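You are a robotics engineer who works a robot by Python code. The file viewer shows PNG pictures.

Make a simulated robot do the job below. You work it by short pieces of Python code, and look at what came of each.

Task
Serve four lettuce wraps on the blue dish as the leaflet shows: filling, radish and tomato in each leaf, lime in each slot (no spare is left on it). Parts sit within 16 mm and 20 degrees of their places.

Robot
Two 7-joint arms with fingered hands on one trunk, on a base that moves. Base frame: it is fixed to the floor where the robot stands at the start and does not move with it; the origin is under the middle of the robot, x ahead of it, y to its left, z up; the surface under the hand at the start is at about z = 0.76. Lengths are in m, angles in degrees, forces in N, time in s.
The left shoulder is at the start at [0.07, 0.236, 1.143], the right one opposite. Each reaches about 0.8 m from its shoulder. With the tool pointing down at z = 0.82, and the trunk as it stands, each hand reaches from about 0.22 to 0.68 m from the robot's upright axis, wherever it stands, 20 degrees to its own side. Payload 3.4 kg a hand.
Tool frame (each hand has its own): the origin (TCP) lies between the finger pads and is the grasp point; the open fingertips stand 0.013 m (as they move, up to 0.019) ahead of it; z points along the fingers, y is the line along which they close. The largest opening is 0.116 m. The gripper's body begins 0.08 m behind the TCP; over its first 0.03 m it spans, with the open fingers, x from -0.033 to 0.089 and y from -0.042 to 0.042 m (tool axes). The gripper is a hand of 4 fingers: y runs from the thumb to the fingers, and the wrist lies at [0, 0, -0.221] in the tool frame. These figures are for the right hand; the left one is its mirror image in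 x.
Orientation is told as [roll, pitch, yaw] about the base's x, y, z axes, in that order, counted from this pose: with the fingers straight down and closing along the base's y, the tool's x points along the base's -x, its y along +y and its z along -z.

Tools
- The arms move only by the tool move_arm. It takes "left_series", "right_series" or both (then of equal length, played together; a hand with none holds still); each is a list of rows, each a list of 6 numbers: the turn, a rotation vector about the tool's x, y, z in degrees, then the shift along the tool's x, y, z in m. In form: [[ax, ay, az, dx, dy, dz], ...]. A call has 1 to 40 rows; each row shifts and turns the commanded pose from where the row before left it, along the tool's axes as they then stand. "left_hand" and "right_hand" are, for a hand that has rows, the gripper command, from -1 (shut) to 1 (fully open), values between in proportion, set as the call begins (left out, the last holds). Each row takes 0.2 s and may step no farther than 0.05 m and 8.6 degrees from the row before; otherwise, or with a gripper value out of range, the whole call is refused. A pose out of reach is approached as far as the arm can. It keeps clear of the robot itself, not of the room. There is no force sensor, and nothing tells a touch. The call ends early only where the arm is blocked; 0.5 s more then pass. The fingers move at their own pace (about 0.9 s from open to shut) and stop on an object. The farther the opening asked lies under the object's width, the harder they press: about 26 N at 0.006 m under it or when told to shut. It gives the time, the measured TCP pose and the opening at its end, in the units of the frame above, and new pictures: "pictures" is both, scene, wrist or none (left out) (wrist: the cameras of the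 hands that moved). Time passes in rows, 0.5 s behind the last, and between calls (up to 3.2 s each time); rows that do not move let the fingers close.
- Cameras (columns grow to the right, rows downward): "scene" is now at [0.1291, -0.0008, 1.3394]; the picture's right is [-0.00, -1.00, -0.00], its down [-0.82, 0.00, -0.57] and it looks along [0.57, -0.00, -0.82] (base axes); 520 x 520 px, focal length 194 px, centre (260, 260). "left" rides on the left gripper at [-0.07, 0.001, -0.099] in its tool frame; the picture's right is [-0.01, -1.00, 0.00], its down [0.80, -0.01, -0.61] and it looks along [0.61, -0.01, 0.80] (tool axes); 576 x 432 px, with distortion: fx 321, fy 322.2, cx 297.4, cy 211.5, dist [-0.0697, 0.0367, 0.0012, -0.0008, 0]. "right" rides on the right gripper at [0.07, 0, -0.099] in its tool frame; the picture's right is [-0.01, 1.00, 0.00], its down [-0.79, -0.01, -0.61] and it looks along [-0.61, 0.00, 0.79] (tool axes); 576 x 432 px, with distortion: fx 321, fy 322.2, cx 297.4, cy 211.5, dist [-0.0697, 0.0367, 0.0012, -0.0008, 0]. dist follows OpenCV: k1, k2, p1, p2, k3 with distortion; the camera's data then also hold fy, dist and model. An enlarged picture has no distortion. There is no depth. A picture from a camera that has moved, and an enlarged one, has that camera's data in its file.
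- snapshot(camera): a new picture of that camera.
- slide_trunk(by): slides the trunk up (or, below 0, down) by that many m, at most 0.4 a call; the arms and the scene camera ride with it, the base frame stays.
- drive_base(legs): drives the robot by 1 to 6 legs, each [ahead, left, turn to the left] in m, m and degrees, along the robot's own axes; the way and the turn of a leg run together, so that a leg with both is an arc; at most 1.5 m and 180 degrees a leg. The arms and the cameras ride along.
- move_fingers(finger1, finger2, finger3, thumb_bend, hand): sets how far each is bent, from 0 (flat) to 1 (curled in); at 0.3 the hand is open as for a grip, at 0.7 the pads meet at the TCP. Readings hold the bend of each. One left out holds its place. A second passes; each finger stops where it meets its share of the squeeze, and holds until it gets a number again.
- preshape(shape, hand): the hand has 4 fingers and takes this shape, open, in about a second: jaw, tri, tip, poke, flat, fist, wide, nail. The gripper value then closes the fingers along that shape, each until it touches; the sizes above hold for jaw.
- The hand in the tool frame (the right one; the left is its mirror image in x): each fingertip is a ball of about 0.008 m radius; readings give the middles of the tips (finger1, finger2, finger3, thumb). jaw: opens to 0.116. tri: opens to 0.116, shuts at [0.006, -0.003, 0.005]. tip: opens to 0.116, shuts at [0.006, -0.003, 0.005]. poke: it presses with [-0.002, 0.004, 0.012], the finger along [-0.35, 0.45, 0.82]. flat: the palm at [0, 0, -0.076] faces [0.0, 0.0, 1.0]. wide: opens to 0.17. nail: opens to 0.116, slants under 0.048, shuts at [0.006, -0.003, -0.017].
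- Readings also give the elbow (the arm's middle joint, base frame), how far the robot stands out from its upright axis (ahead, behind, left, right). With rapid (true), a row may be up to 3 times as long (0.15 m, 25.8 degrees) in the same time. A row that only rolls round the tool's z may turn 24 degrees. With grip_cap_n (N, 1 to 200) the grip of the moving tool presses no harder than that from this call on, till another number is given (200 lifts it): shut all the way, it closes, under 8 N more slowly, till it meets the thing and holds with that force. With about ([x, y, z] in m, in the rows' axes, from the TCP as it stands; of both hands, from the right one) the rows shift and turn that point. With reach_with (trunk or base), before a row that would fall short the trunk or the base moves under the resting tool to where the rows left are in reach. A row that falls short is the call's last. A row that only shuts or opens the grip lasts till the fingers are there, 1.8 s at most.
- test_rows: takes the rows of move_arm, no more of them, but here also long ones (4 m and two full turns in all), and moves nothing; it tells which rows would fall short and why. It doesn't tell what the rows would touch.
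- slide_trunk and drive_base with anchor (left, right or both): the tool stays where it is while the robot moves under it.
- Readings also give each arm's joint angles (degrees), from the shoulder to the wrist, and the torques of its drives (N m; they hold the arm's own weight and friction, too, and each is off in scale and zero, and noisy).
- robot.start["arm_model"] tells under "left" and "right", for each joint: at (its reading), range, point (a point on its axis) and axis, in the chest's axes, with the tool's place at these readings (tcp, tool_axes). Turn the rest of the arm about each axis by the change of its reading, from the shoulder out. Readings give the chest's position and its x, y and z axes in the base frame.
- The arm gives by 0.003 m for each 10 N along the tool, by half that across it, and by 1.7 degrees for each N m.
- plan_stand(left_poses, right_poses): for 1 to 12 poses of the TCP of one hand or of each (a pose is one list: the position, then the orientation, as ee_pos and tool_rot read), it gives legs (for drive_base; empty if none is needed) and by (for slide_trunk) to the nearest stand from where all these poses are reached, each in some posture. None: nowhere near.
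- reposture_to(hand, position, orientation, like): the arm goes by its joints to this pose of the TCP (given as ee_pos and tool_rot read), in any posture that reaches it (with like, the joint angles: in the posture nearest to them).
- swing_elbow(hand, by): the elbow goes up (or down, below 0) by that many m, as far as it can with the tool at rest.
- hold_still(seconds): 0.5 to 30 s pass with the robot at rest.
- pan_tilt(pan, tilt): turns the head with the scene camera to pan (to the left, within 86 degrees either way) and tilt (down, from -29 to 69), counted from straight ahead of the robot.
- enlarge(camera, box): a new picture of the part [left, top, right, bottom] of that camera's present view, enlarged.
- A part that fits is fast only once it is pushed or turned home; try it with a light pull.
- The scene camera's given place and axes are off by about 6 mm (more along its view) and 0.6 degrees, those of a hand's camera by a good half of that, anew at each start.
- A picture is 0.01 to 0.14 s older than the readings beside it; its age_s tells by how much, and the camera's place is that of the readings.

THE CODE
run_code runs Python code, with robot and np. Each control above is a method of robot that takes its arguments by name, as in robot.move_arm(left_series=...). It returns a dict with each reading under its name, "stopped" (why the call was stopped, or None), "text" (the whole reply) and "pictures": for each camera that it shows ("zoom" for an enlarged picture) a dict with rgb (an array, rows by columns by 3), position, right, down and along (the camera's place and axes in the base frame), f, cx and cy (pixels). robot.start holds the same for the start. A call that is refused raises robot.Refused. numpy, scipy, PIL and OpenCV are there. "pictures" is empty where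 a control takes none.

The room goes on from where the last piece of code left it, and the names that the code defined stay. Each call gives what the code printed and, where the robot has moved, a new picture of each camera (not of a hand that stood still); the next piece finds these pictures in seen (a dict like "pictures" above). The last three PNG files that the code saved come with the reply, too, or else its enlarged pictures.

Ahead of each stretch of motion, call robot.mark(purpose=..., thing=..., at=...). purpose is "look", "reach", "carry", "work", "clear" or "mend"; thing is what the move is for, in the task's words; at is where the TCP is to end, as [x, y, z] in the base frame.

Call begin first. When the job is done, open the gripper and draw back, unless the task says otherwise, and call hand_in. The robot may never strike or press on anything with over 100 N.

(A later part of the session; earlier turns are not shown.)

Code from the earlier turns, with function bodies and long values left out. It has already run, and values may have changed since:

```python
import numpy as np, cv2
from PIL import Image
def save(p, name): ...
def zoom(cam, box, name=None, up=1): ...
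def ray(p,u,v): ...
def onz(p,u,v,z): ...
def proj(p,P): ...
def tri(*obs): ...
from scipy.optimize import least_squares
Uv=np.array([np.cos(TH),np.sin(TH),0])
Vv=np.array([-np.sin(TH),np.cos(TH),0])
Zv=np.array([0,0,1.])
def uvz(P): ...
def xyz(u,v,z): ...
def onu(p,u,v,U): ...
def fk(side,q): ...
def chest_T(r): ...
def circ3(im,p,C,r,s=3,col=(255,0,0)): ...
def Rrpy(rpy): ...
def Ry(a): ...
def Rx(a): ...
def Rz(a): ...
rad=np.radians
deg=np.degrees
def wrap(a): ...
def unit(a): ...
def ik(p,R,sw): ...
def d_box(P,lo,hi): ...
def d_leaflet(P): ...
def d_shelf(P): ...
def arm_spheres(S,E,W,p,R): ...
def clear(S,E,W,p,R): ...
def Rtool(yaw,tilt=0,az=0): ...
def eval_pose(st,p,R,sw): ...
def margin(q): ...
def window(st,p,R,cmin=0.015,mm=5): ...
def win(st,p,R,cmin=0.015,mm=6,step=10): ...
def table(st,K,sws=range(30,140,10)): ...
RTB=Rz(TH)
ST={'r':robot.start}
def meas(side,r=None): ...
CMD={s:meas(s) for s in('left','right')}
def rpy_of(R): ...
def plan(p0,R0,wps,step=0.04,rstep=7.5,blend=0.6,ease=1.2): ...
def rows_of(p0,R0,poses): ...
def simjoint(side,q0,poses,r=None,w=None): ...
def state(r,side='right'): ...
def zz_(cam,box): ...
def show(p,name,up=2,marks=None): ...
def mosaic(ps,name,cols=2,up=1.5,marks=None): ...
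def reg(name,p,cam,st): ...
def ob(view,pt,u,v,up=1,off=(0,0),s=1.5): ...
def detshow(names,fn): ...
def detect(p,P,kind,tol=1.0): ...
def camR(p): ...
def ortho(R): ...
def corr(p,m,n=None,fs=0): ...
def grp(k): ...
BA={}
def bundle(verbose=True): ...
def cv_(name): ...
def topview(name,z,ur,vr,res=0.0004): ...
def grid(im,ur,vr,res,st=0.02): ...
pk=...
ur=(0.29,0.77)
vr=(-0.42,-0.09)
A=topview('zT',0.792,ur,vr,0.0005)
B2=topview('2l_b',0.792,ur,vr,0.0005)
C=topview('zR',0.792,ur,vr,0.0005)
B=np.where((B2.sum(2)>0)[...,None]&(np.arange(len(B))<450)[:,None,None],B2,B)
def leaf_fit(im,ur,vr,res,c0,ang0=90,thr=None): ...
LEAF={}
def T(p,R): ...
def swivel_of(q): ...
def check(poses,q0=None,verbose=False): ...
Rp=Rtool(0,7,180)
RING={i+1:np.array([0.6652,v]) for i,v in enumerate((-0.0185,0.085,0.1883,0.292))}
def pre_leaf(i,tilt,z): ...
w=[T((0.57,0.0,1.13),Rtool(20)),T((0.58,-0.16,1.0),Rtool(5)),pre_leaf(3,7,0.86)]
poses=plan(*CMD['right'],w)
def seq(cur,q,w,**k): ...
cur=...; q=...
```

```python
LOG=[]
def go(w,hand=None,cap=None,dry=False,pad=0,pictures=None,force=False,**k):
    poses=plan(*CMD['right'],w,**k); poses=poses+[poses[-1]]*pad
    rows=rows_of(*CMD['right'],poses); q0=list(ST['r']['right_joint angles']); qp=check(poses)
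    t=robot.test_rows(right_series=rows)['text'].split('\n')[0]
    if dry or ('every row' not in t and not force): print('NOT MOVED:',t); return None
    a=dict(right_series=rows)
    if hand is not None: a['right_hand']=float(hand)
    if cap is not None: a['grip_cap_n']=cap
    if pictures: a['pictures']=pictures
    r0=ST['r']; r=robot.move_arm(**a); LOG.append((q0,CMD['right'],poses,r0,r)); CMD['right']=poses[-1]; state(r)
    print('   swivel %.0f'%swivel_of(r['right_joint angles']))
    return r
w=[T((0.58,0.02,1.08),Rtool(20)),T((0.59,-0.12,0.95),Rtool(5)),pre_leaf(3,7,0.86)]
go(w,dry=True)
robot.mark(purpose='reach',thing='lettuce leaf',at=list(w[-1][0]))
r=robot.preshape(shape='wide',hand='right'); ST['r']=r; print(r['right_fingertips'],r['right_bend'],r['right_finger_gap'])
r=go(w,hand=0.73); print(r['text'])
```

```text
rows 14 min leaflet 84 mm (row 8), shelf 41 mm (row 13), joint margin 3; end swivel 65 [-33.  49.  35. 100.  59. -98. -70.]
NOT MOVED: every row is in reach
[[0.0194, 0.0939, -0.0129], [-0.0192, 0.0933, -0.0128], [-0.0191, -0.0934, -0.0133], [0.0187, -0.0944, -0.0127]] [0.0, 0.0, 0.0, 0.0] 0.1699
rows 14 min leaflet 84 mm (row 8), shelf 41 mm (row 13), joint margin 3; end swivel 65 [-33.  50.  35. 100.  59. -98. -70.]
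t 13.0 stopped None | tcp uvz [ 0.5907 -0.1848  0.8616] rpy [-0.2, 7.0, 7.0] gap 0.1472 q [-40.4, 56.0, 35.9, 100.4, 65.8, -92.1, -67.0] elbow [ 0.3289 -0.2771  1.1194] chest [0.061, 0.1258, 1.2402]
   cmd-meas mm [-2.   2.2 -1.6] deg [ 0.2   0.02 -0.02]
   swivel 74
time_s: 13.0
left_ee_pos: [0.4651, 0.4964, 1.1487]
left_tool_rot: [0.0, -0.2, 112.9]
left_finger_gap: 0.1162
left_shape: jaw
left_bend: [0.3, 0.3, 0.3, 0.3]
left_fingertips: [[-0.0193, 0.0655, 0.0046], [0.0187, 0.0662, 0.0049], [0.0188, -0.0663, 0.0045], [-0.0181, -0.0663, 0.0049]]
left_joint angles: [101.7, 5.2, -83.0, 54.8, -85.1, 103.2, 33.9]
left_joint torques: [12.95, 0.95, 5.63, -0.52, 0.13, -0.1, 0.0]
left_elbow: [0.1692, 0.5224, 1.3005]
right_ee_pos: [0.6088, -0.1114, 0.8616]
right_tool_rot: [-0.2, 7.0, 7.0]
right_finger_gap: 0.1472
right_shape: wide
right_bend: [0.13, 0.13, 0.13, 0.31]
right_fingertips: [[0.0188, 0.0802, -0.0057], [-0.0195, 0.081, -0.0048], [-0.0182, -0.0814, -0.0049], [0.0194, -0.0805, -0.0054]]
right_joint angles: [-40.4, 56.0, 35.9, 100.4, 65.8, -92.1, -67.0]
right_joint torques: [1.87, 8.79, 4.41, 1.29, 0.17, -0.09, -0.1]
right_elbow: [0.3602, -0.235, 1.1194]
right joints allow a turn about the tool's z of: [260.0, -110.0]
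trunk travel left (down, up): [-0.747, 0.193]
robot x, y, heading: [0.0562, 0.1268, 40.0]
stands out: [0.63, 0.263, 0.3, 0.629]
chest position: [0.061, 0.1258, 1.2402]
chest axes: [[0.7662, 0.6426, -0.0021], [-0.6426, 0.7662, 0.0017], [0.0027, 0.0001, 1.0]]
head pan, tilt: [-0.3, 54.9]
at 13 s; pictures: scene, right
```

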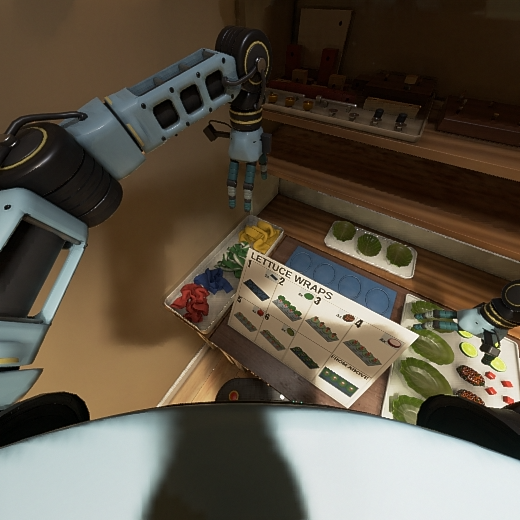

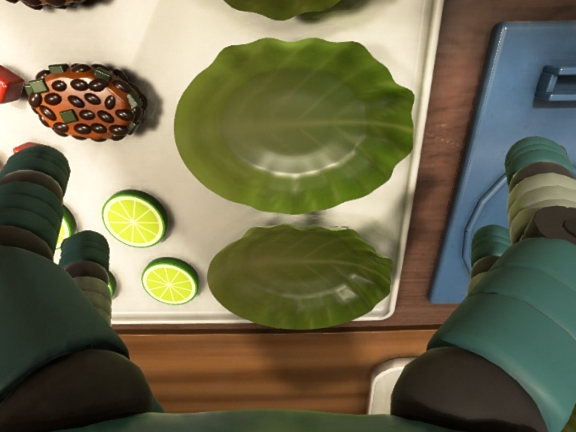

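```python
V4={c:robot.snapshot(camera=c)['pictures'][c] for c in('scene','left','right')}
V4['r_a']=zz_('right',[0,40,260,320]); V4['r_b']=zz_('right',[380,0,576,320]); V4['r_c']=zz_('right',[150,20,440,340]); V4['l_hand']=zz_('left',[170,220,330,370]); V4['s_hand']=zz_('scene',[395,270,520,395])
for k,p in V4.items(): reg('4'+k,p,{'s':'scene','r':'right','l':'left'}[k[0]],4)
def tips(r=None,side='right'):
    r=r or ST['r']; p,R=meas(side,r); return np.array([p+R@np.array(f) for f in r[side+'_fingertips']])
def ball(p,C,r=0.008):
    d=unit(C-p['position']); a=unit(np.cross(d,[0.1,0,1.]));b=np.cross(d,a)
    return np.array([C+r*(np.cos(t)*a+np.sin(t)*b) for t in np.linspace(0,2*np.pi,40)])
def pts_marks(): return [P for P in BA['P'].values()]
p=cv_('4r_a'); show(p,'a.png',2,pts_marks()+[ball(p,t) for t in tips()])
p=cv_('4r_b'); show(p,'b.png',2,pts_marks()+[ball(p,t) for t in tips()])
p=cv_('4l_hand'); show(p,'c.png',2,pts_marks()+[ball(p,t) for t in tips()])
q0,c0,poses,r0,r1=LOG[-1]
for w_ in ([1]*7,[1,1,1,1,.5,.5,.5],[1,1,1,1,.25,.25,.25],[1,1,1,1,.1,.1,.1],[2,2,1,1,1,1,1],[1,1,1,1,1,1,.1]):
    print(w_,swivel_of(simjoint('right',q0,poses,r0,w_)[-1]), simjoint('left',robot.start['left_joint angles'],plan(np.array([0.5258,0.1394,1.0054]),Rrpy([0,0,0]),[(np.array([0.551,0.0192,1.0505]),Rrpy([0,0,73]))]),robot.start,w_)[-1].round(1))
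```

```text
[1, 1, 1, 1, 1, 1, 1] 64.97513007106389 [101.7   3.9 -83.5  52.6 -85.  102.8  32.9]
[1, 1, 1, 1, 0.5, 0.5, 0.5] 64.2268758217951 [101.3   3.9 -82.8  52.6 -85.7 103.1  32.9]
[1, 1, 1, 1, 0.25, 0.25, 0.25] 63.59045969754357 [101.1   3.9 -82.3  52.6 -86.2 103.3  32.9]
[1, 1, 1, 1, 0.1, 0.1, 0.1] 63.051443435434386 [100.9   3.8 -82.   52.6 -86.5 103.5  32.9]
[2, 2, 1, 1, 1, 1, 1] 60.90927656454992 [101.3   3.9 -82.8  52.6 -85.7 103.1  32.9]
[1, 1, 1, 1, 1, 1, 0.1] 61.54736816386462 [101.2   3.9 -82.5  52.6 -86.  103.3  32.9]
at 13 s; pictures: a.png, b.png, c.png
```

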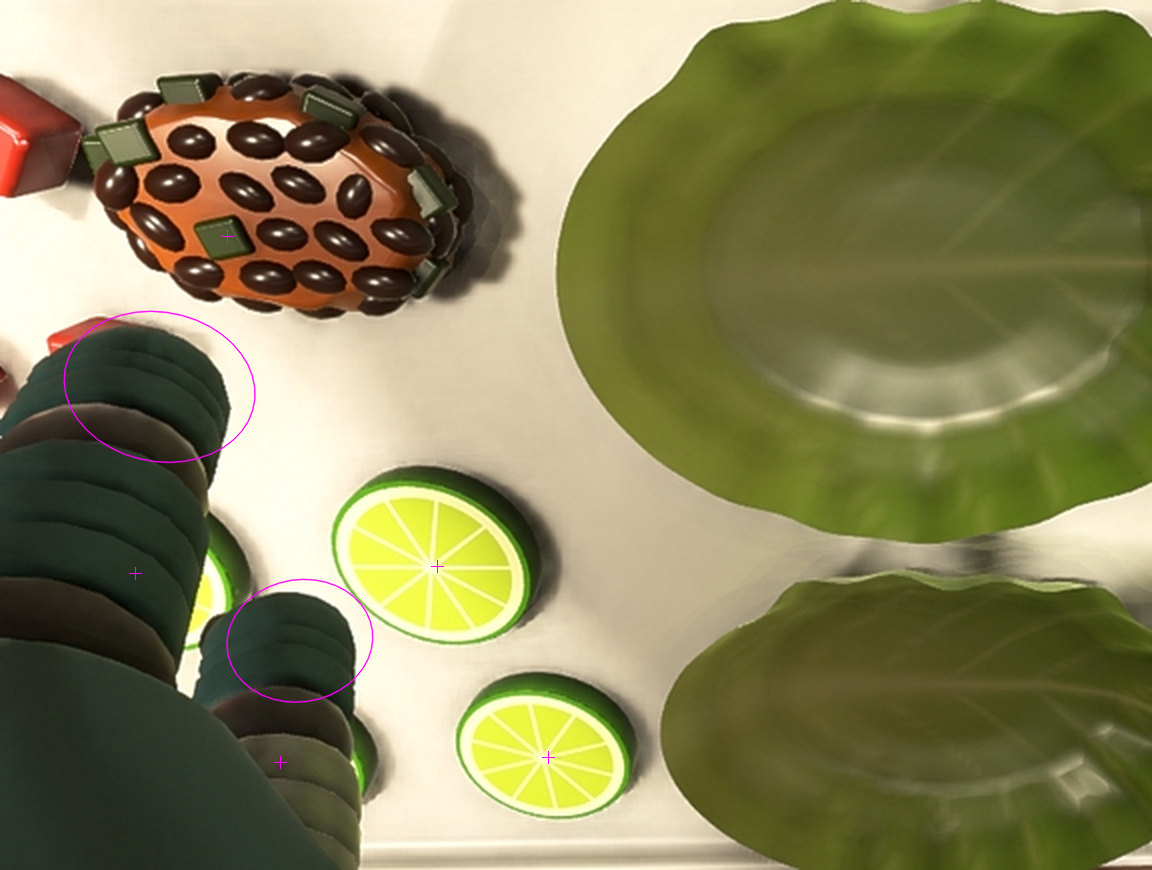

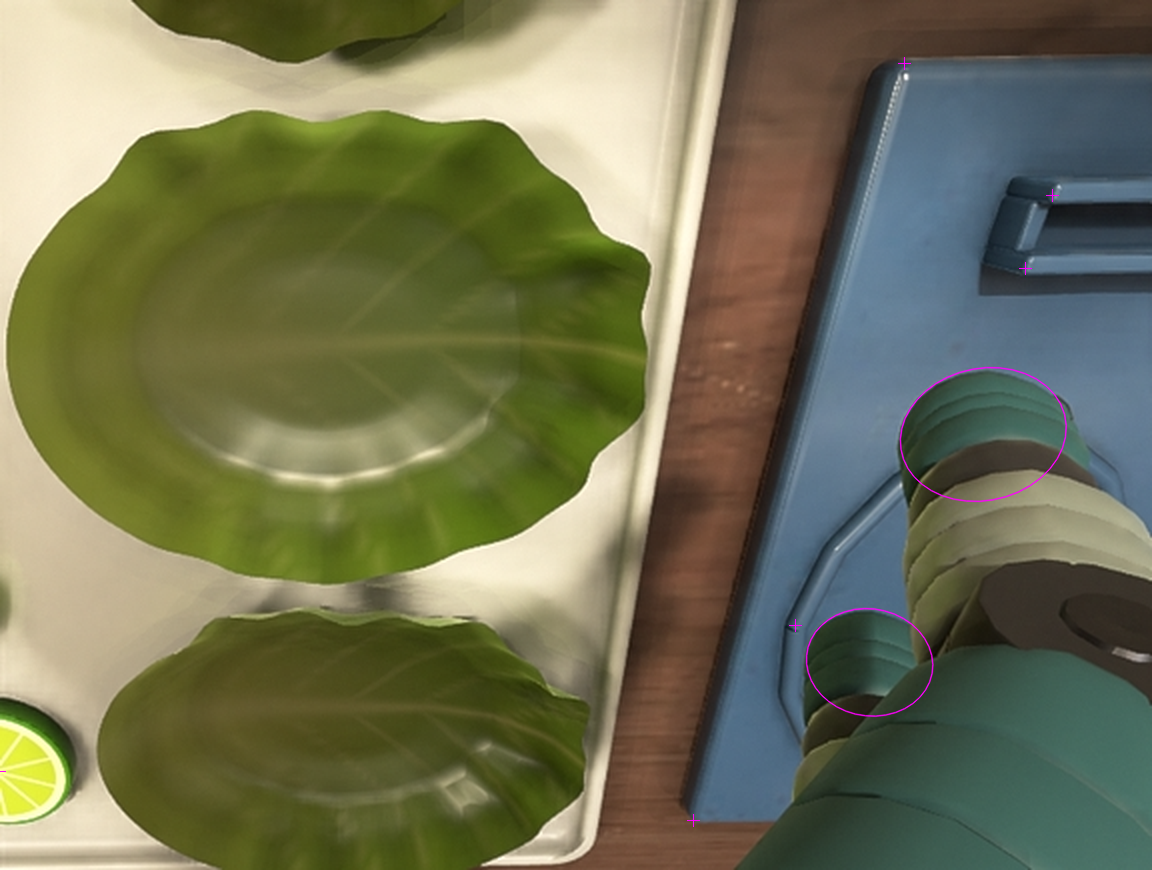

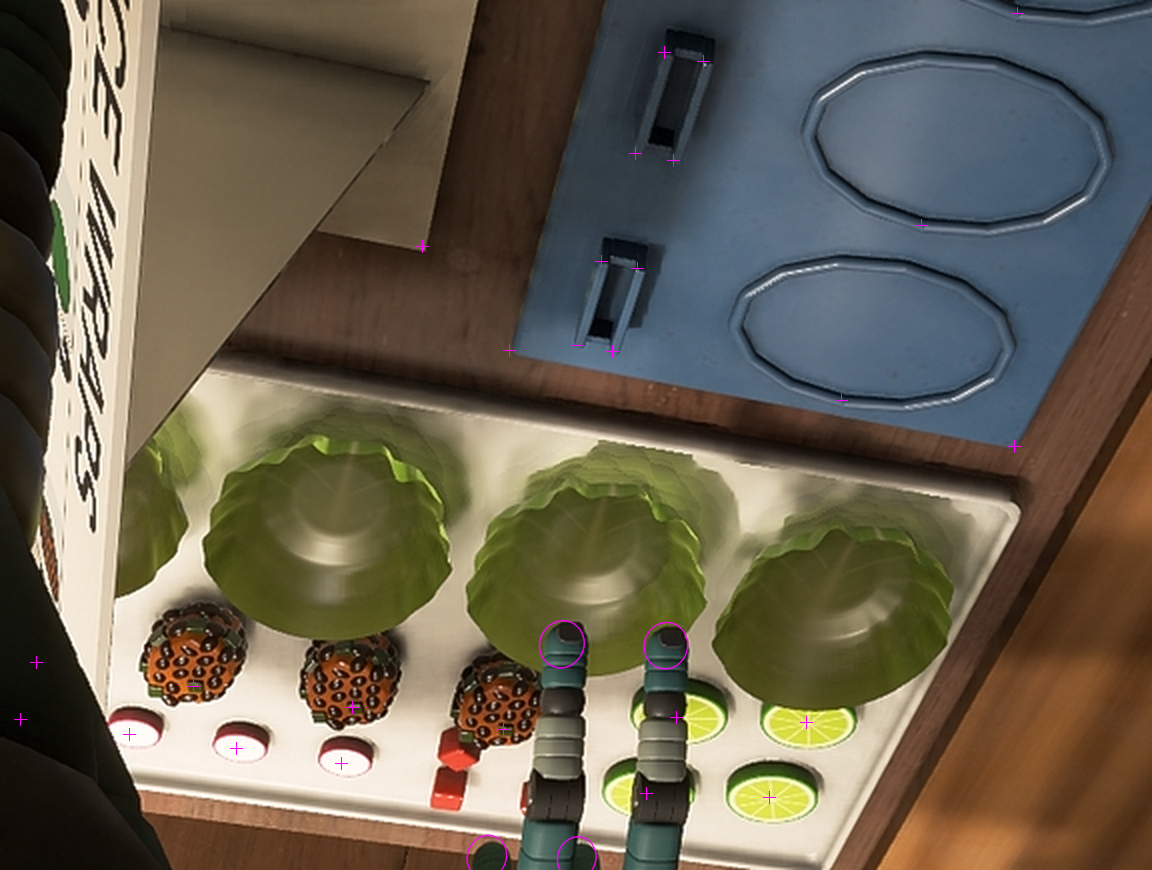

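```python
ob('4r_a','green4',223,237,2,s=1.5)
for k in('limeNL','limeFL'):
    d=detect(cv_('4r_a'),BA['P'][k],'lim'); print(k,d[0]*2)
ob('4r_a','limeNL',436,567,2,s=1); ob('4r_a','limeFL',548,758,2,s=1)
ob('4r_b','dishfr',904,60,2,s=3); ob('4r_b','slot1fr',1055,192,2,s=2.5); ob('4r_b','slot1br',1025,266,2,s=2.5); ob('4r_b','seam1',792,629,2); ob('4r_b','dishbr',693,821,2,s=2.5)
sd=bundle()
def off(): return CMD['right'][0]-meas('right')[0]
def Tc(p,R): P,Rb=T(p,R); return (P+off(),Rb)
Rp=Rtool(0,7,180)
w=[Tc((0.5887,-0.1826,0.81),Rp),(*Tc((0.5887,-0.1826,0.7875),Rp),0.02)]
robot.mark(purpose='reach',thing='lettuce leaf',at=list(xyz(0.5887,-0.1826,0.7875)))
r=go(w); print([uvz(t) for t in tips()])
```

```text
limeNL [427.6263 564.3335]
limeFL [540.0965 756.3556]
cost 44.41852441033929 n 229 [(1.2, '2l_a', 'rad3'), (1.1, 'zT', 'green2'), (1.0, '2s_dish', 'dishbl'), (0.9, 'zT', 'limeNR'), (0.9, '2l_b', 'rad4'), (0.8, 'zT', 'green1'), (0.8, '3r_d2', 'seam4'), (0.8, '3l_tray', 'rad3')]
scene [ 0.6225 -0.1292 -0.6527] [5.0451 0.9899 0.9851] +- [0.1496 0.1462 0.1263] [2.2236 2.4221 2.4401]
left [-0.0225  0.0579  0.2382] [-0.5054  0.9642  2.2767] +- [0.1295 0.15   0.1296] [1.4105 1.7878 2.1185]
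right [ 0.1316 -0.1961  0.3554] [3.6146 0.8953 0.4239] +- [0.1231 0.1349 0.1255] [1.3501 1.6828 2.2089]
{'dish': (np.float64(0.7706), np.float64(0.0026)), 'green': (np.float64(0.7883), np.float64(0.0027)), 'lime': (np.float64(0.7758), np.float64(0.0028)), 'rad': (np.float64(0.7764), np.float64(0.0027)), 'seam': (np.float64(0.7736), np.float64(0.0027)), 'slot': (np.float64(0.7854), np.float64(0.0025))}
rows 4 min leaflet 155 mm (row 3), shelf 42 mm (row 0), joint margin 25; end swivel 78 [-33.  55.  20.  91.  62. -81. -68.]
t 14.3 stopped None | tcp uvz [ 0.5881 -0.1799  0.7891] rpy [-0.2, 7.1, 7.0] gap 0.1472 q [-33.6, 55.1, 21.0, 91.8, 62.3, -81.7, -68.2] elbow [ 0.3368 -0.2661  1.1011] chest [0.061, 0.1258, 1.2402]
   cmd-meas mm [-1.3 -0.5 -3.2] deg [ 0.21 -0.08 -0.02]
   swivel 78
[array([ 0.5701, -0.0997,  0.7968]), array([ 0.608 , -0.0989,  0.7912]), array([ 0.6068, -0.2613,  0.792 ]), array([ 0.5695, -0.2604,  0.7971])]
at 14 s; pictures: scene, right
```

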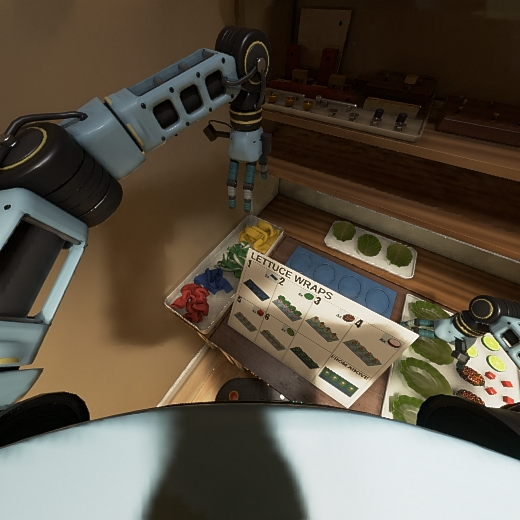

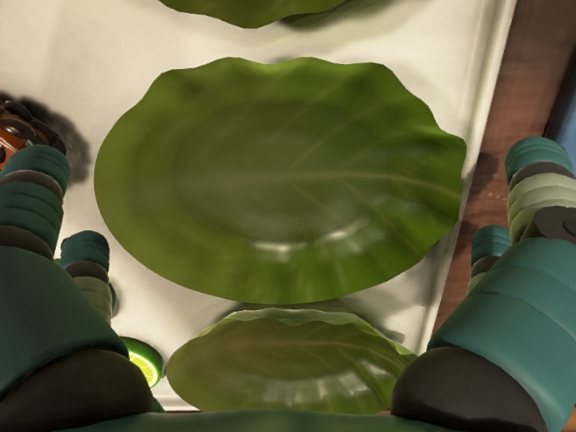

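```python
w=[Tc((0.5887,-0.1822,0.786),Rp)]
r=go(w,hand=-1,cap=5,pad=3,ease=0.01); print([uvz(t) for t in tips()], r['right_bend'],r['right_fingertips'])
show(corr(zz_('left',[190,260,320,370]),BA['M']['left']),'a.png',2)
```

```text
rows 4 min leaflet 156 mm (row 2), shelf 71 mm (row 0), joint margin 34; end swivel 78 [-32.  55.  19.  90.  62. -81. -69.]
t 15.7 stopped None | tcp uvz [ 0.5882 -0.182   0.7861] rpy [-0.2, 7.0, 7.0] gap 0.1227 q [-33.7, 54.9, 21.0, 91.3, 62.2, -81.2, -68.7] elbow [ 0.3369 -0.2633  1.1004] chest [0.0609, 0.1259, 1.2402]
   cmd-meas mm [-0.8 -0.7 -3.3] deg [ 0.2   0.02 -0.02]
   swivel 78
[array([ 0.5693, -0.1122,  0.7861]), array([ 0.607 , -0.113 ,  0.7801]), array([ 0.6064, -0.2516,  0.7805]), array([ 0.5688, -0.2499,  0.7844])] [0.26, 0.27, 0.27, 0.31] [[0.0188, 0.0698, 0.0021], [-0.0194, 0.0691, 0.0034], [-0.0188, -0.0695, 0.0036], [0.019, -0.0678, 0.0043]]
at 16 s; pictures: scene, right, a.png
```

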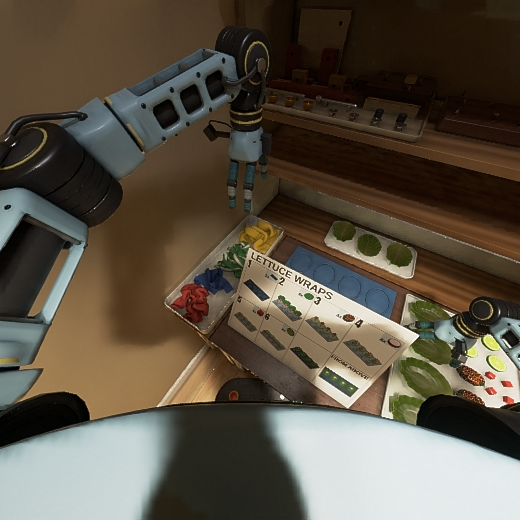

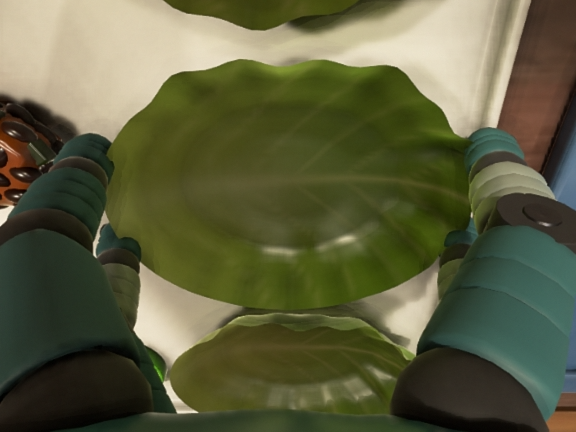

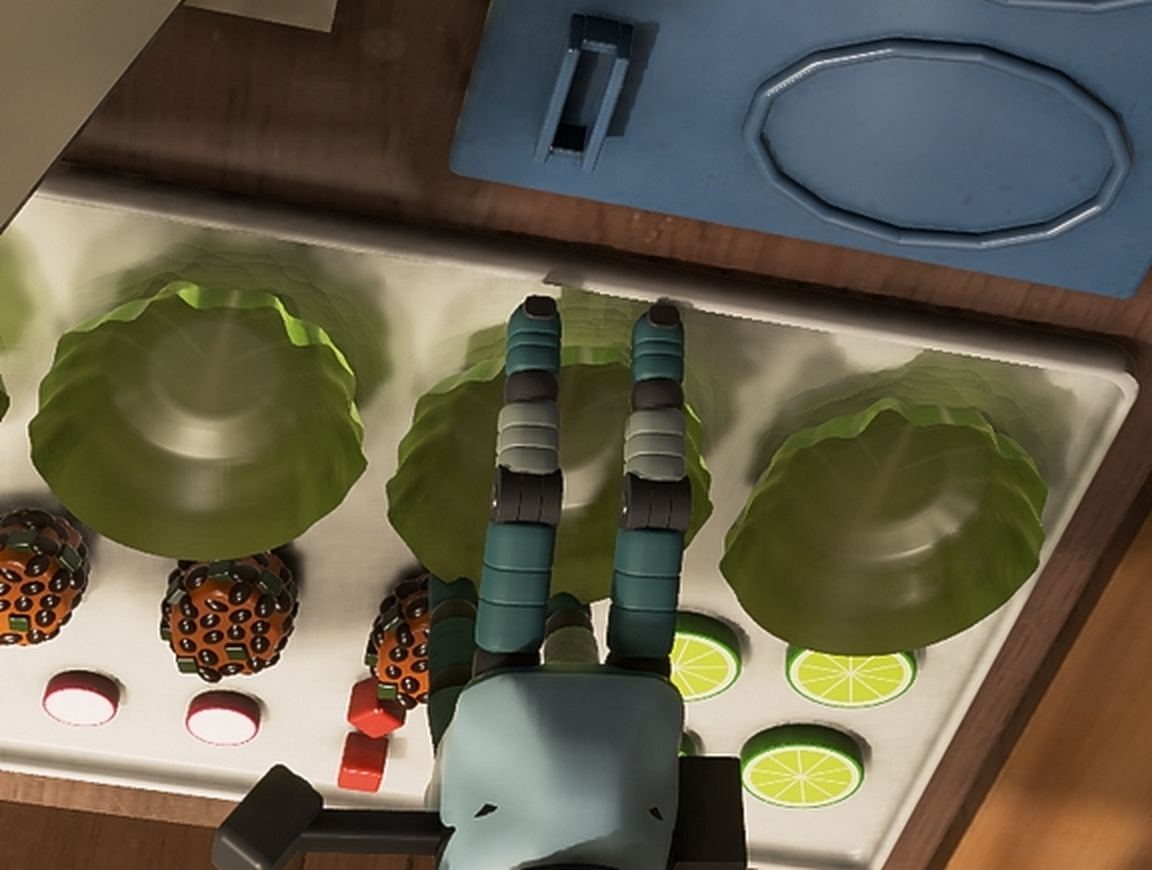

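```python
def q_for(pose,sw,near=None):
    c,Rc=chest_T(ST['r']); qs,E,W=ik(Rc.T@(pose[0]-c),Rc.T@pose[1],sw)
    near=np.array(ST['r']['right_joint angles'] if near is None else near)
    return min(qs,key=lambda q:np.abs(q-near).sum())
def jcheck(qa,qb,n=12,verbose=True):
    c,Rc=chest_T(ST['r']); o=[]
    for t in np.linspace(0,1,n+1):
        q=np.array(qa)*(1-t)+np.array(qb)*t; p,R,pts,_=fk('right',q); p=uvz(c+Rc@p); R=RTB.T@Rc@R; pts=(pts@Rc.T+c)@RTB
        cl=clear(pts[1],pts[3],pts[5],p,R); o.append(cl)
        if verbose: print(p,'tilt %.0f'%deg(np.arccos(-R[2,2])),'leaflet %.0f shelf %.0f sw %.0f'%(cl[0]*1e3,cl[1]*1e3,swivel_of(q)),np.round(q))
    return np.min(o,0)
Rr=Rtool(-90,7,90)
w=[T((0.5887,-0.1822,0.825),Rp),T((0.63,-0.03,0.825),Rtool(-80,7,100)),T((0.645,0.27,0.82),Rr),T((0.6652,0.295,0.805),Rr)]
poses=plan(*CMD['right'],w); check(poses,verbose=True)
qa=q_for(T((0.5887,-0.1822,0.825),Rp),76); qb=q_for(T((0.645,0.27,0.82),Rr),85); jcheck(qa,qb)
qb=q_for(T((0.63,-0.03,0.825),Rr),105); jcheck(qa,qb,6)
for sw in (80,90,100,110):
    qb=q_for(T((0.63,-0.03,0.825),Rr),sw); poses=plan(*T((0.63,-0.03,0.825),Rr),w[2:]); check(poses,qb)
```

```text
[ 0.588  -0.182   0.7973] [-34.  55.  22.  92.  63. -83. -68.] leaflet 157 shelf 61 margin 32 sw 77
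[ 0.5902 -0.1763  0.8202] [-35.  56.  26.  96.  64. -86. -64.] leaflet 158 shelf 48 margin 29 sw 76
[ 0.5936 -0.1641  0.8248] [-33.  55.  25.  96.  64. -87. -56.] leaflet 144 shelf 43 margin 28 sw 74
[ 0.5973 -0.1503  0.825 ] [-30.  55.  23.  96.  63. -88. -48.] leaflet 133 shelf 40 margin 27 sw 72
[ 0.6011 -0.1365  0.825 ] [-27.  54.  21.  97.  62. -89. -40.] leaflet 124 shelf 38 margin 26 sw 70
[ 0.6048 -0.1227  0.825 ] [-24.  53.  19.  97.  61. -89. -32.] leaflet 119 shelf 36 margin 26 sw 67
[ 0.6086 -0.1089  0.825 ] [-21.  52.  18.  97.  60. -90. -24.] leaflet 118 shelf 34 margin 25 sw 65
[ 0.6123 -0.0951  0.825 ] [-19.  50.  16.  97.  59. -90. -16.] leaflet 115 shelf 33 margin 25 sw 62
[ 0.6161 -0.0813  0.825 ] [-16.  49.  15.  97.  57. -91.  -8.] leaflet 107 shelf 32 margin 24 sw 60
[ 0.6198 -0.0675  0.825 ] [-13.  47.  13.  98.  55. -91.   0.] leaflet 98 shelf 31 margin 24 sw 57
[ 0.6236 -0.0537  0.825 ] [-11.  45.  12.  98.  53. -92.   8.] leaflet 89 shelf 30 margin 23 sw 54
[ 0.6272 -0.039   0.825 ] [ -9.  43.  10.  98.  51. -93.  16.] leaflet 78 shelf 30 margin 22 sw 51
[ 0.6303 -0.0159  0.8247] [ -5.  41.   7.  98.  48. -93.  23.] leaflet 62 shelf 29 margin 22 sw 48
[0.6325 0.0196 0.8242] [  1.  38.   2.  97.  45. -94.  28.] leaflet 42 shelf 29 margin 21 sw 44
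[0.6344 0.0581 0.8235] [  6.  35.  -3.  95.  41. -95.  32.] leaflet 13 shelf 28 margin 20 sw 40
[0.6363 0.0968 0.8229] [ 12.  31.  -8.  92.  38. -96.  36.] leaflet -15 shelf 27 margin 19 sw 36
[0.6383 0.1354 0.8222] [ 17.  27. -12.  88.  35. -96.  39.] leaflet -31 shelf 26 margin 19 sw 33
[0.6402 0.1741 0.8216] [ 23.  22. -16.  83.  32. -95.  42.] leaflet -45 shelf 25 margin 20 sw 29
[0.6422 0.2127 0.8209] [ 28.  18. -19.  77.  29. -94.  45.] leaflet -43 shelf 24 margin 21 sw 26
[0.6456 0.2504 0.8191] [ 34.  13. -21.  68.  27. -91.  47.] leaflet -39 shelf 23 margin 24 sw 24
[0.6574 0.2828 0.8107] [ 41.   8. -23.  54.  25. -86.  46.] leaflet -21 shelf 20 margin 29 sw 22
[0.6652 0.295  0.805 ] [ 45.   5. -23.  45.  25. -82.  45.] leaflet -7 shelf 20 margin 28 sw 22
rows 22 min leaflet -45 mm (row 17), shelf 20 mm (row 21), joint margin 19; end swivel 22 [ 45.   5. -23.  45.  25. -82.  45.]
[ 0.5896 -0.1816  0.8257] tilt 7 leaflet 162 shelf 46 sw 76 [-37.  56.  28.  96.  64. -87. -67.]
[ 0.5853 -0.1373  0.799 ] tilt 10 leaflet 136 shelf 58 sw 73 [-28.  54.  18.  94.  65. -85. -56.]
[ 0.5819 -0.0881  0.778 ] tilt 14 leaflet 115 shelf 71 sw 69 [-20.  51.   9.  91.  66. -83. -45.]
[ 0.579  -0.0361  0.7634] tilt 18 leaflet 91 shelf 84 sw 66 [-11.  49.  -1.  88.  67. -82. -34.]
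[0.5764 0.0164 0.7549] tilt 21 leaflet 67 shelf 92 sw 63 [ -3.  47. -10.  86.  68. -80. -22.]
[0.5742 0.0671 0.7518] tilt 23 leaflet 43 shelf 96 sw 61 [  6.  45. -20.  83.  69. -78. -11.]
[0.5726 0.1143 0.7533] tilt 24 leaflet 17 shelf 96 sw 60 [ 14.  43. -29.  80.  70. -77.   0.]
[0.5727 0.1564 0.7582] tilt 24 leaflet 1 shelf 91 sw 61 [ 23.  41. -38.  77.  71. -75.  11.]
[0.5757 0.1924 0.7656] tilt 22 leaflet -2 shelf 83 sw 63 [ 31.  39. -48.  75.  72. -73.  22.]
[0.583  0.2217 0.775 ] tilt 20 leaflet 8 shelf 72 sw 66 [ 40.  37. -57.  72.  74. -72.  34.]
[0.5963 0.2444 0.7867] tilt 16 leaflet 26 shelf 58 sw 71 [ 48.  35. -67.  69.  75. -70.  45.]
[0.617  0.2605 0.8016] tilt 11 leaflet 48 shelf 41 sw 78 [ 57.  32. -76.  67.  76. -68.  56.]
[0.6458 0.2705 0.8213] tilt 7 leaflet 76 shelf 22 sw 85 [ 65.  30. -86.  64.  77. -67.  67.]
[ 0.5896 -0.1816  0.8257] tilt 7 leaflet 162 shelf 46 sw 76 [-37.  56.  28.  96.  64. -87. -67.]
[ 0.6089 -0.1039  0.8192] tilt 7 leaflet 120 shelf 37 sw 77 [-24.  60.  12.  97.  67. -81. -48.]
[ 0.6183 -0.0471  0.82  ] tilt 8 leaflet 111 shelf 33 sw 80 [-12.  65.  -4.  97.  70. -76. -29.]
[ 0.6226 -0.0133  0.8227] tilt 8 leaflet 106 shelf 31 sw 85 [  0.  69. -20.  98.  74. -71.  -9.]
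[ 0.6256 -0.0014  0.8249] tilt 8 leaflet 108 shelf 31 sw 91 [ 13.  74. -36.  98.  77. -66.  10.]
[ 0.6287 -0.0084  0.826 ] tilt 7 leaflet 114 shelf 31 sw 98 [ 25.  78. -52.  99.  80. -61.  29.]
[ 0.6309 -0.0295  0.8259] tilt 7 leaflet 123 shelf 33 sw 105 [ 38.  83. -68.  99.  83. -55.  48.]
rows 10 min leaflet -20 mm (row 7), shelf 20 mm (row 9), joint margin 28; end swivel 40 [ 49.  12. -40.  45.  41. -79.  50.]
rows 10 min leaflet -12 mm (row 7), shelf 20 mm (row 9), joint margin 30; end swivel 44 [ 50.  13. -45.  45.  45. -78.  52.]
rows 10 min leaflet 11 mm (row 7), shelf 20 mm (row 9), joint margin 35; end swivel 54 [ 53.  16. -55.  45.  53. -75.  54.]
rows 10 min leaflet 79 mm (row 9), shelf 20 mm (row 9), joint margin -44; end swivel 95 [-110.  160.   83.   45.   90.  -61.   59.]
at 16 s; pictures: none, as the robot has not moved
```

```python
qa=q_for(T((0.5887,-0.1822,0.83),Rp),76)
for v in (0.0,0.05,0.10):
    for sw in (95,100,105,110):
        stg=T((0.63,v,0.83),Rr); qb=q_for(stg,sw,near=[60,70,-80,99,80,-55,50])
        c,Rc=chest_T(ST['r']); PP=np.array([uvz(c+Rc@fk('right',qa*(1-t)+qb*t)[0]) for t in np.linspace(0,1,13)])
        print(v,sw,np.round(qb),'joint path: clear',jcheck(qa,qb,verbose=False),'z',PP[:,2].min().round(3),PP[:,2].max().round(3),'u',PP[:,0].max().round(3),'v',PP[:,1].max().round(3))
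        poses=plan(*stg,w[2:]); qq=check(poses,qb)
```

```text
0.0 95 [ 22.  77. -47. 100.  77. -63.  52.] joint path: clear [0.1047 0.0302] z 0.824 0.831 u 0.631 v 0.003
rows 9 min leaflet 17 mm (row 6), shelf 20 mm (row 8), joint margin 36; end swivel 57 [ 54.  16. -57.  45.  56. -74.  55.]
0.0 100 [ 38.  79. -66. 100.  80. -59.  53.] joint path: clear [0.1007 0.0303] z 0.822 0.831 u 0.631 v 0.015
rows 9 min leaflet 42 mm (row 7), shelf 20 mm (row 8), joint margin 41; end swivel 69 [ 59.  18. -69.  45.  66. -70.  57.]
0.0 105 [ 60.  80. -90. 100.  83. -56.  53.] joint path: clear [0.0941 0.0306] z 0.821 0.832 u 0.631 v 0.036
rows 9 min leaflet 67 mm (row 8), shelf 20 mm (row 8), joint margin 43; end swivel 86 [ 66.  20. -87.  45.  81. -64.  59.]
0.0 110 [  81.   79. -114.  100.   86.  -52.   54.] joint path: clear [0.0868 0.0306] z 0.819 0.833 u 0.631 v 0.06
rows 9 min leaflet 86 mm (row 8), shelf 20 mm (row 8), joint margin 33; end swivel 103 [  73.   19. -105.   45.   97.  -58.   59.]
0.05 95 [ 47.  72. -73.  98.  77. -62.  59.] joint path: clear [0.0867 0.0313] z 0.818 0.831 u 0.631 v 0.056
rows 8 min leaflet 49 mm (row 7), shelf 20 mm (row 6), joint margin 42; end swivel 73 [ 61.  19. -74.  45.  70. -69.  58.]
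0.05 100 [ 60.  73. -88.  98.  80. -59.  60.] joint path: clear [0.0837 0.0313] z 0.817 0.831 u 0.631 v 0.068
rows 8 min leaflet 65 mm (row 7), shelf 20 mm (row 6), joint margin 43; end swivel 84 [ 65.  20. -86.  45.  80. -65.  59.]
0.05 105 [  73.   72. -103.   98.   83.  -55.   61.] joint path: clear [0.0793 0.0313] z 0.815 0.831 u 0.631 v 0.083
rows 8 min leaflet 79 mm (row 7), shelf 20 mm (row 6), joint margin 43; end swivel 95 [ 70.  20. -97.  45.  90. -61.  59.]
0.05 110 [  84.   71. -117.   98.   86.  -52.   61.] joint path: clear [0.074  0.0313] z 0.813 0.831 u 0.631 v 0.102
rows 8 min leaflet 89 mm (row 7), shelf 20 mm (row 6), joint margin 30; end swivel 105 [  74.   19. -108.   45.   99.  -57.   59.]
0.1 95 [ 60.  64. -86.  95.  77. -62.  65.] joint path: clear [0.0709 0.0313] z 0.81 0.831 u 0.631 v 0.107
rows 7 min leaflet 63 mm (row 6), shelf 20 mm (row 5), joint margin 43; end swivel 83 [ 65.  20. -84.  45.  78. -65.  59.]
0.1 100 [ 69.  64. -97.  95.  80. -59.  66.] joint path: clear [0.0683 0.0313] z 0.809 0.831 u 0.631 v 0.117
rows 7 min leaflet 75 mm (row 6), shelf 20 mm (row 5), joint margin 43; end swivel 91 [ 68.  20. -93.  45.  86. -62.  59.]
0.1 105 [  77.   63. -108.   95.   84.  -55.   66.] joint path: clear [0.0637 0.0313] z 0.807 0.831 u 0.631 v 0.13
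rows 7 min leaflet 83 mm (row 6), shelf 20 mm (row 5), joint margin 39; end swivel 99 [  72.   19. -101.   45.   93.  -60.   59.]
0.1 110 [  85.   62. -118.   95.   87.  -52.   67.] joint path: clear [0.0589 0.0313] z 0.806 0.831 u 0.631 v 0.145
rows 7 min leaflet 90 mm (row 6), shelf 20 mm (row 5), joint margin 30; end swivel 106 [  74.   19. -109.   45.  100.  -57.   59.]
at 16 s; pictures: none, as the robot has not moved
```

```python
robot.mark(purpose='carry',thing='lettuce leaf to the blue dish',at=list(xyz(0.6652,0.295,0.789)))
r=go([Tc((0.5887,-0.1822,0.835),Rp)],step=0.025)
if r['right_finger_gap']>0.11:
    stg=T((0.625,0.05,0.835),Rr); qb=q_for(stg,100,near=[60,70,-80,99,80,-55,50]); print(qb,jcheck(r['right_joint angles'],qb,verbose=False))
    show(robot.snapshot(camera='right')['pictures']['right'],'a.png',1.5)
    r=robot.reposture_to(hand='right',position=[float(x) for x in stg[0]],orientation=[float(x) for x in rpy_of(stg[1])],like=[float(x) for x in qb]); CMD['right']=stg; state(r); print(r['text'])
    show(robot.snapshot(camera='left')['pictures']['left'],'b.png',2)
```

```text
rows 4 min leaflet 157 mm (row 0), shelf 46 mm (row 3), joint margin 28; end swivel 76 [-38.  56.  29.  97.  65. -87. -67.]
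t 17.2 stopped None | tcp uvz [ 0.5891 -0.1834  0.833 ] rpy [-0.2, 6.9, 7.0] gap 0.1126 q [-39.0, 55.6, 30.6, 97.7, 64.4, -87.5, -67.5] elbow [ 0.3274 -0.2761  1.1128] chest [0.0611, 0.1258, 1.2402]
   cmd-meas mm [-1.3  0.5 -1.3] deg [ 0.18  0.12 -0.02]
   swivel 76
[ 60.3314  73.5065 -88.3626 100.3466  79.6128 -59.1101  61.0949] [0.0832 0.0344]
t 20.1 stopped None | tcp uvz [0.6251 0.0501 0.8352] rpy [-0.2, 7.0, -82.8] gap 0.1126 q [56.4, 74.2, -84.2, 101.0, 79.0, -59.7, 60.5] elbow [ 0.4735 -0.2088  1.1894] chest [0.0616, 0.1278, 1.2417]
   cmd-meas mm [-0.1 -0.1 -0.2] deg [ 0.02 -0.2  -0.22]
time_s: 20.1
left_ee_pos: [0.4653, 0.4965, 1.1487]
left_tool_rot: [0.0, -0.2, 112.8]
left_finger_gap: 0.1162
left_shape: jaw
left_bend: [0.3, 0.3, 0.3, 0.3]
left_fingertips: [[-0.0193, 0.0655, 0.0046], [0.0187, 0.0662, 0.0049], [0.0188, -0.0663, 0.0045], [-0.0181, -0.0663, 0.0049]]
left_joint angles: [101.6, 5.4, -83.0, 55.3, -85.2, 103.1, 34.1]
left_joint torques: [12.67, 1.04, 5.76, -0.54, 0.15, -0.08, 0.0]
left_elbow: [0.1663, 0.5226, 1.3002]
right_ee_pos: [0.6143, 0.1259, 0.8352]
right_tool_rot: [-0.2, 7.0, -82.8]
right_finger_gap: 0.1126
right_shape: wide
right_bend: [0.3, 0.3, 0.31, 0.31]
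right_fingertips: [[0.0191, 0.0659, 0.0038], [-0.0201, 0.0663, 0.0034], [-0.0189, -0.0647, 0.004], [0.019, -0.065, 0.0053]]
right_joint angles: [56.4, 74.2, -84.2, 101.0, 79.0, -59.7, 60.5]
right_joint torques: [6.05, 4.9, 4.75, 0.76, 0.21, 0.11, -0.03]
right_elbow: [0.4954, -0.1495, 1.1894]
trunk travel left (down, up): [-0.747, 0.193]
robot x, y, heading: [0.0562, 0.1268, 40.0]
stands out: [0.63, 0.263, 0.301, 0.556]
chest position: [0.0616, 0.1278, 1.2417]
chest axes: [[0.7662, 0.6426, -0.0029], [-0.6426, 0.7662, 0.0014], [0.0031, 0.0008, 1.0]]
head pan, tilt: [-0.3, 54.9]
at 20 s; pictures: scene, right, a.png, b.png
```

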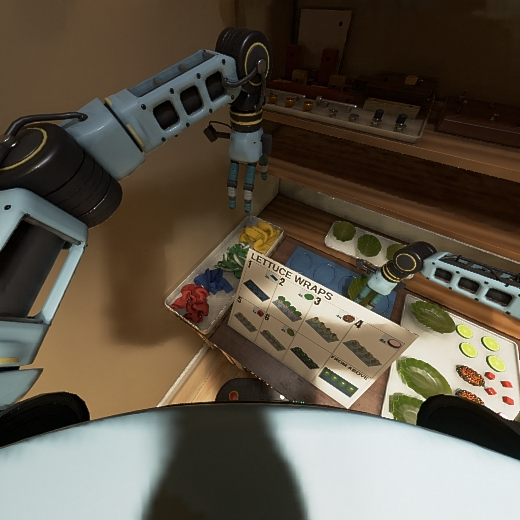

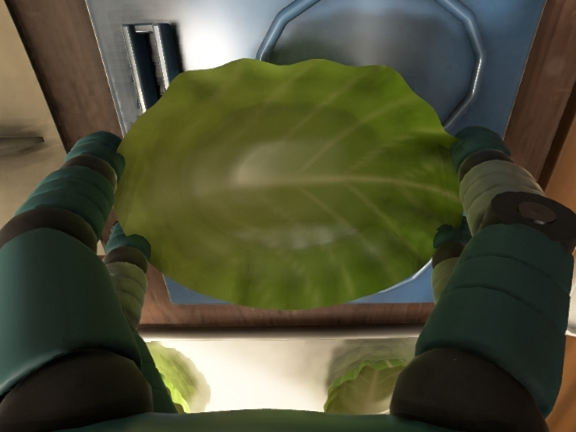

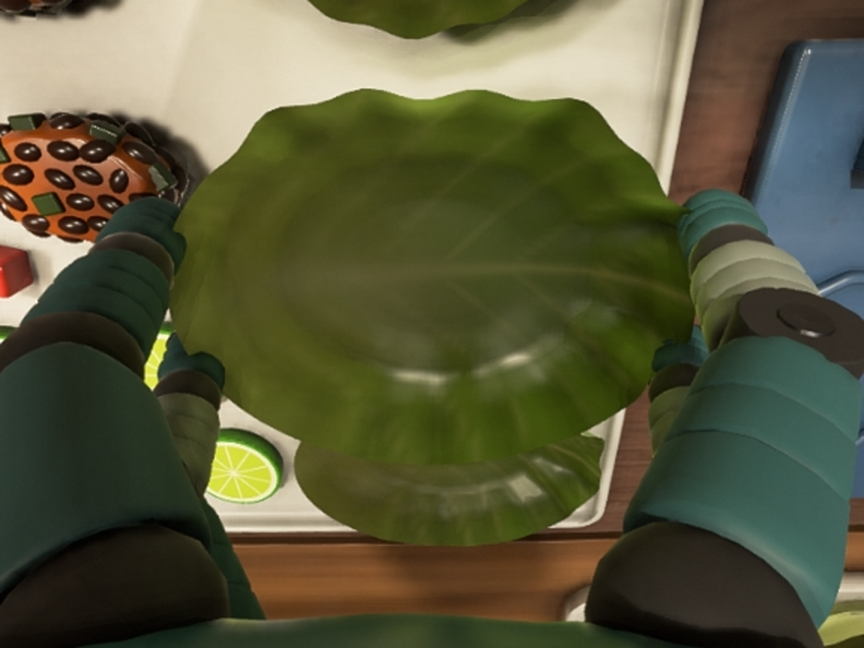

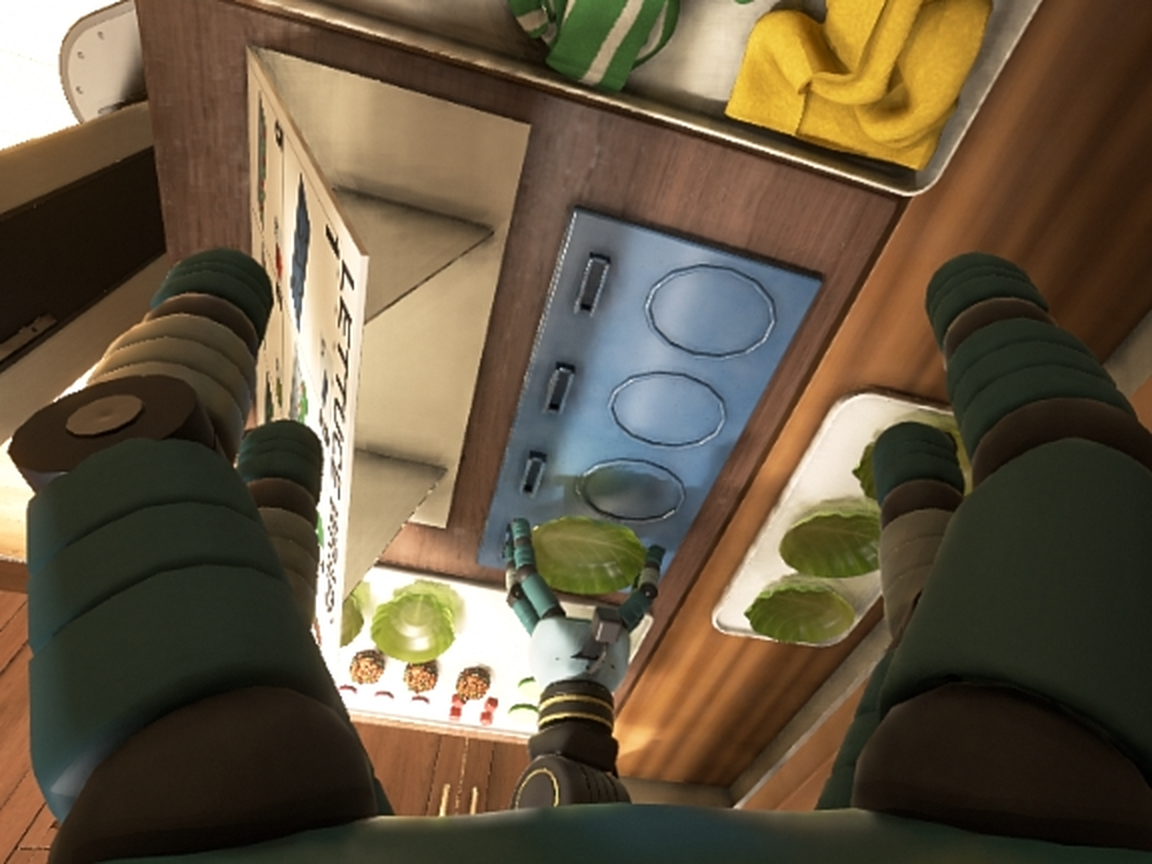

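```python
def circle(c,r,z,n=48): return np.array([xyz(c[0]+r*np.cos(t),c[1]+r*np.sin(t),z) for t in np.linspace(0,2*np.pi,n)])
def ellipse(c,a,b,z,yaw=0,n=64): return np.array([xyz(*(np.array(c[:2])+Rz(rad(yaw))[:2,:2]@np.array([a*np.cos(t),b*np.sin(t)])),z) for t in np.linspace(0,2*np.pi,n)])
c=uvz(BA['P']['limeNL']); show(cv_('4r_a'),'c.png',2,[circle(c,0.022,c[2]),circle(c,0.022,c[2]-0.007)])
w=[T((0.645,0.27,0.822),Rr),(*T((0.6652,0.295,0.80),Rr),0.025)]
r=go(w)
def cam(c,box=None):
    p=robot.snapshot(camera=c)['pictures'][c] if box is None else zz_(c,box)
    return corr(p,BA['M'][c])
def around(c,P,size):
    p=cam(c); q=proj(p,P)[0]; H,W_=p['rgb'].shape[:2]; s=size*p['f']/((P-p['position'])@p['along'])/2; s=max(s,W_/12)
    sx,sy=s,s*H/W_; x=np.clip(q[0],sx,W_-sx); y=np.clip(q[1],sy,H-sy)
    return cam(c,[int(x-sx),int(y-sy),int(x+sx),int(y+sy)])
p=around('left',xyz(0.64,0.29,0.79),0.26); show(p,'a.png',2,[ellipse((0.6652,0.295),0.066,0.0495,0.806)])
p=cam('right'); show(p,'b.png',2,[ellipse((0.6652,0.295),0.066,0.0495,0.806)])
```

```text
rows 9 min leaflet 60 mm (row 8), shelf 22 mm (row 6), joint margin 42; end swivel 82 [ 64.  19. -83.  45.  77. -65.  58.]
t 22.4 stopped None | tcp uvz [0.6645 0.2968 0.7997] rpy [-0.2, 7.0, -82.7] gap 0.1126 q [63.6, 20.3, -82.6, 47.0, 76.8, -65.8, 59.0] elbow [0.4982 0.0336 1.1267] chest [0.0615, 0.1298, 1.2384]
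   cmd-meas mm [ 0.7 -1.8  0.3] deg [ 0.02 -0.2  -0.32]
   swivel 81
at 22 s; pictures: scene, right, c.png, a.png, b.png
```

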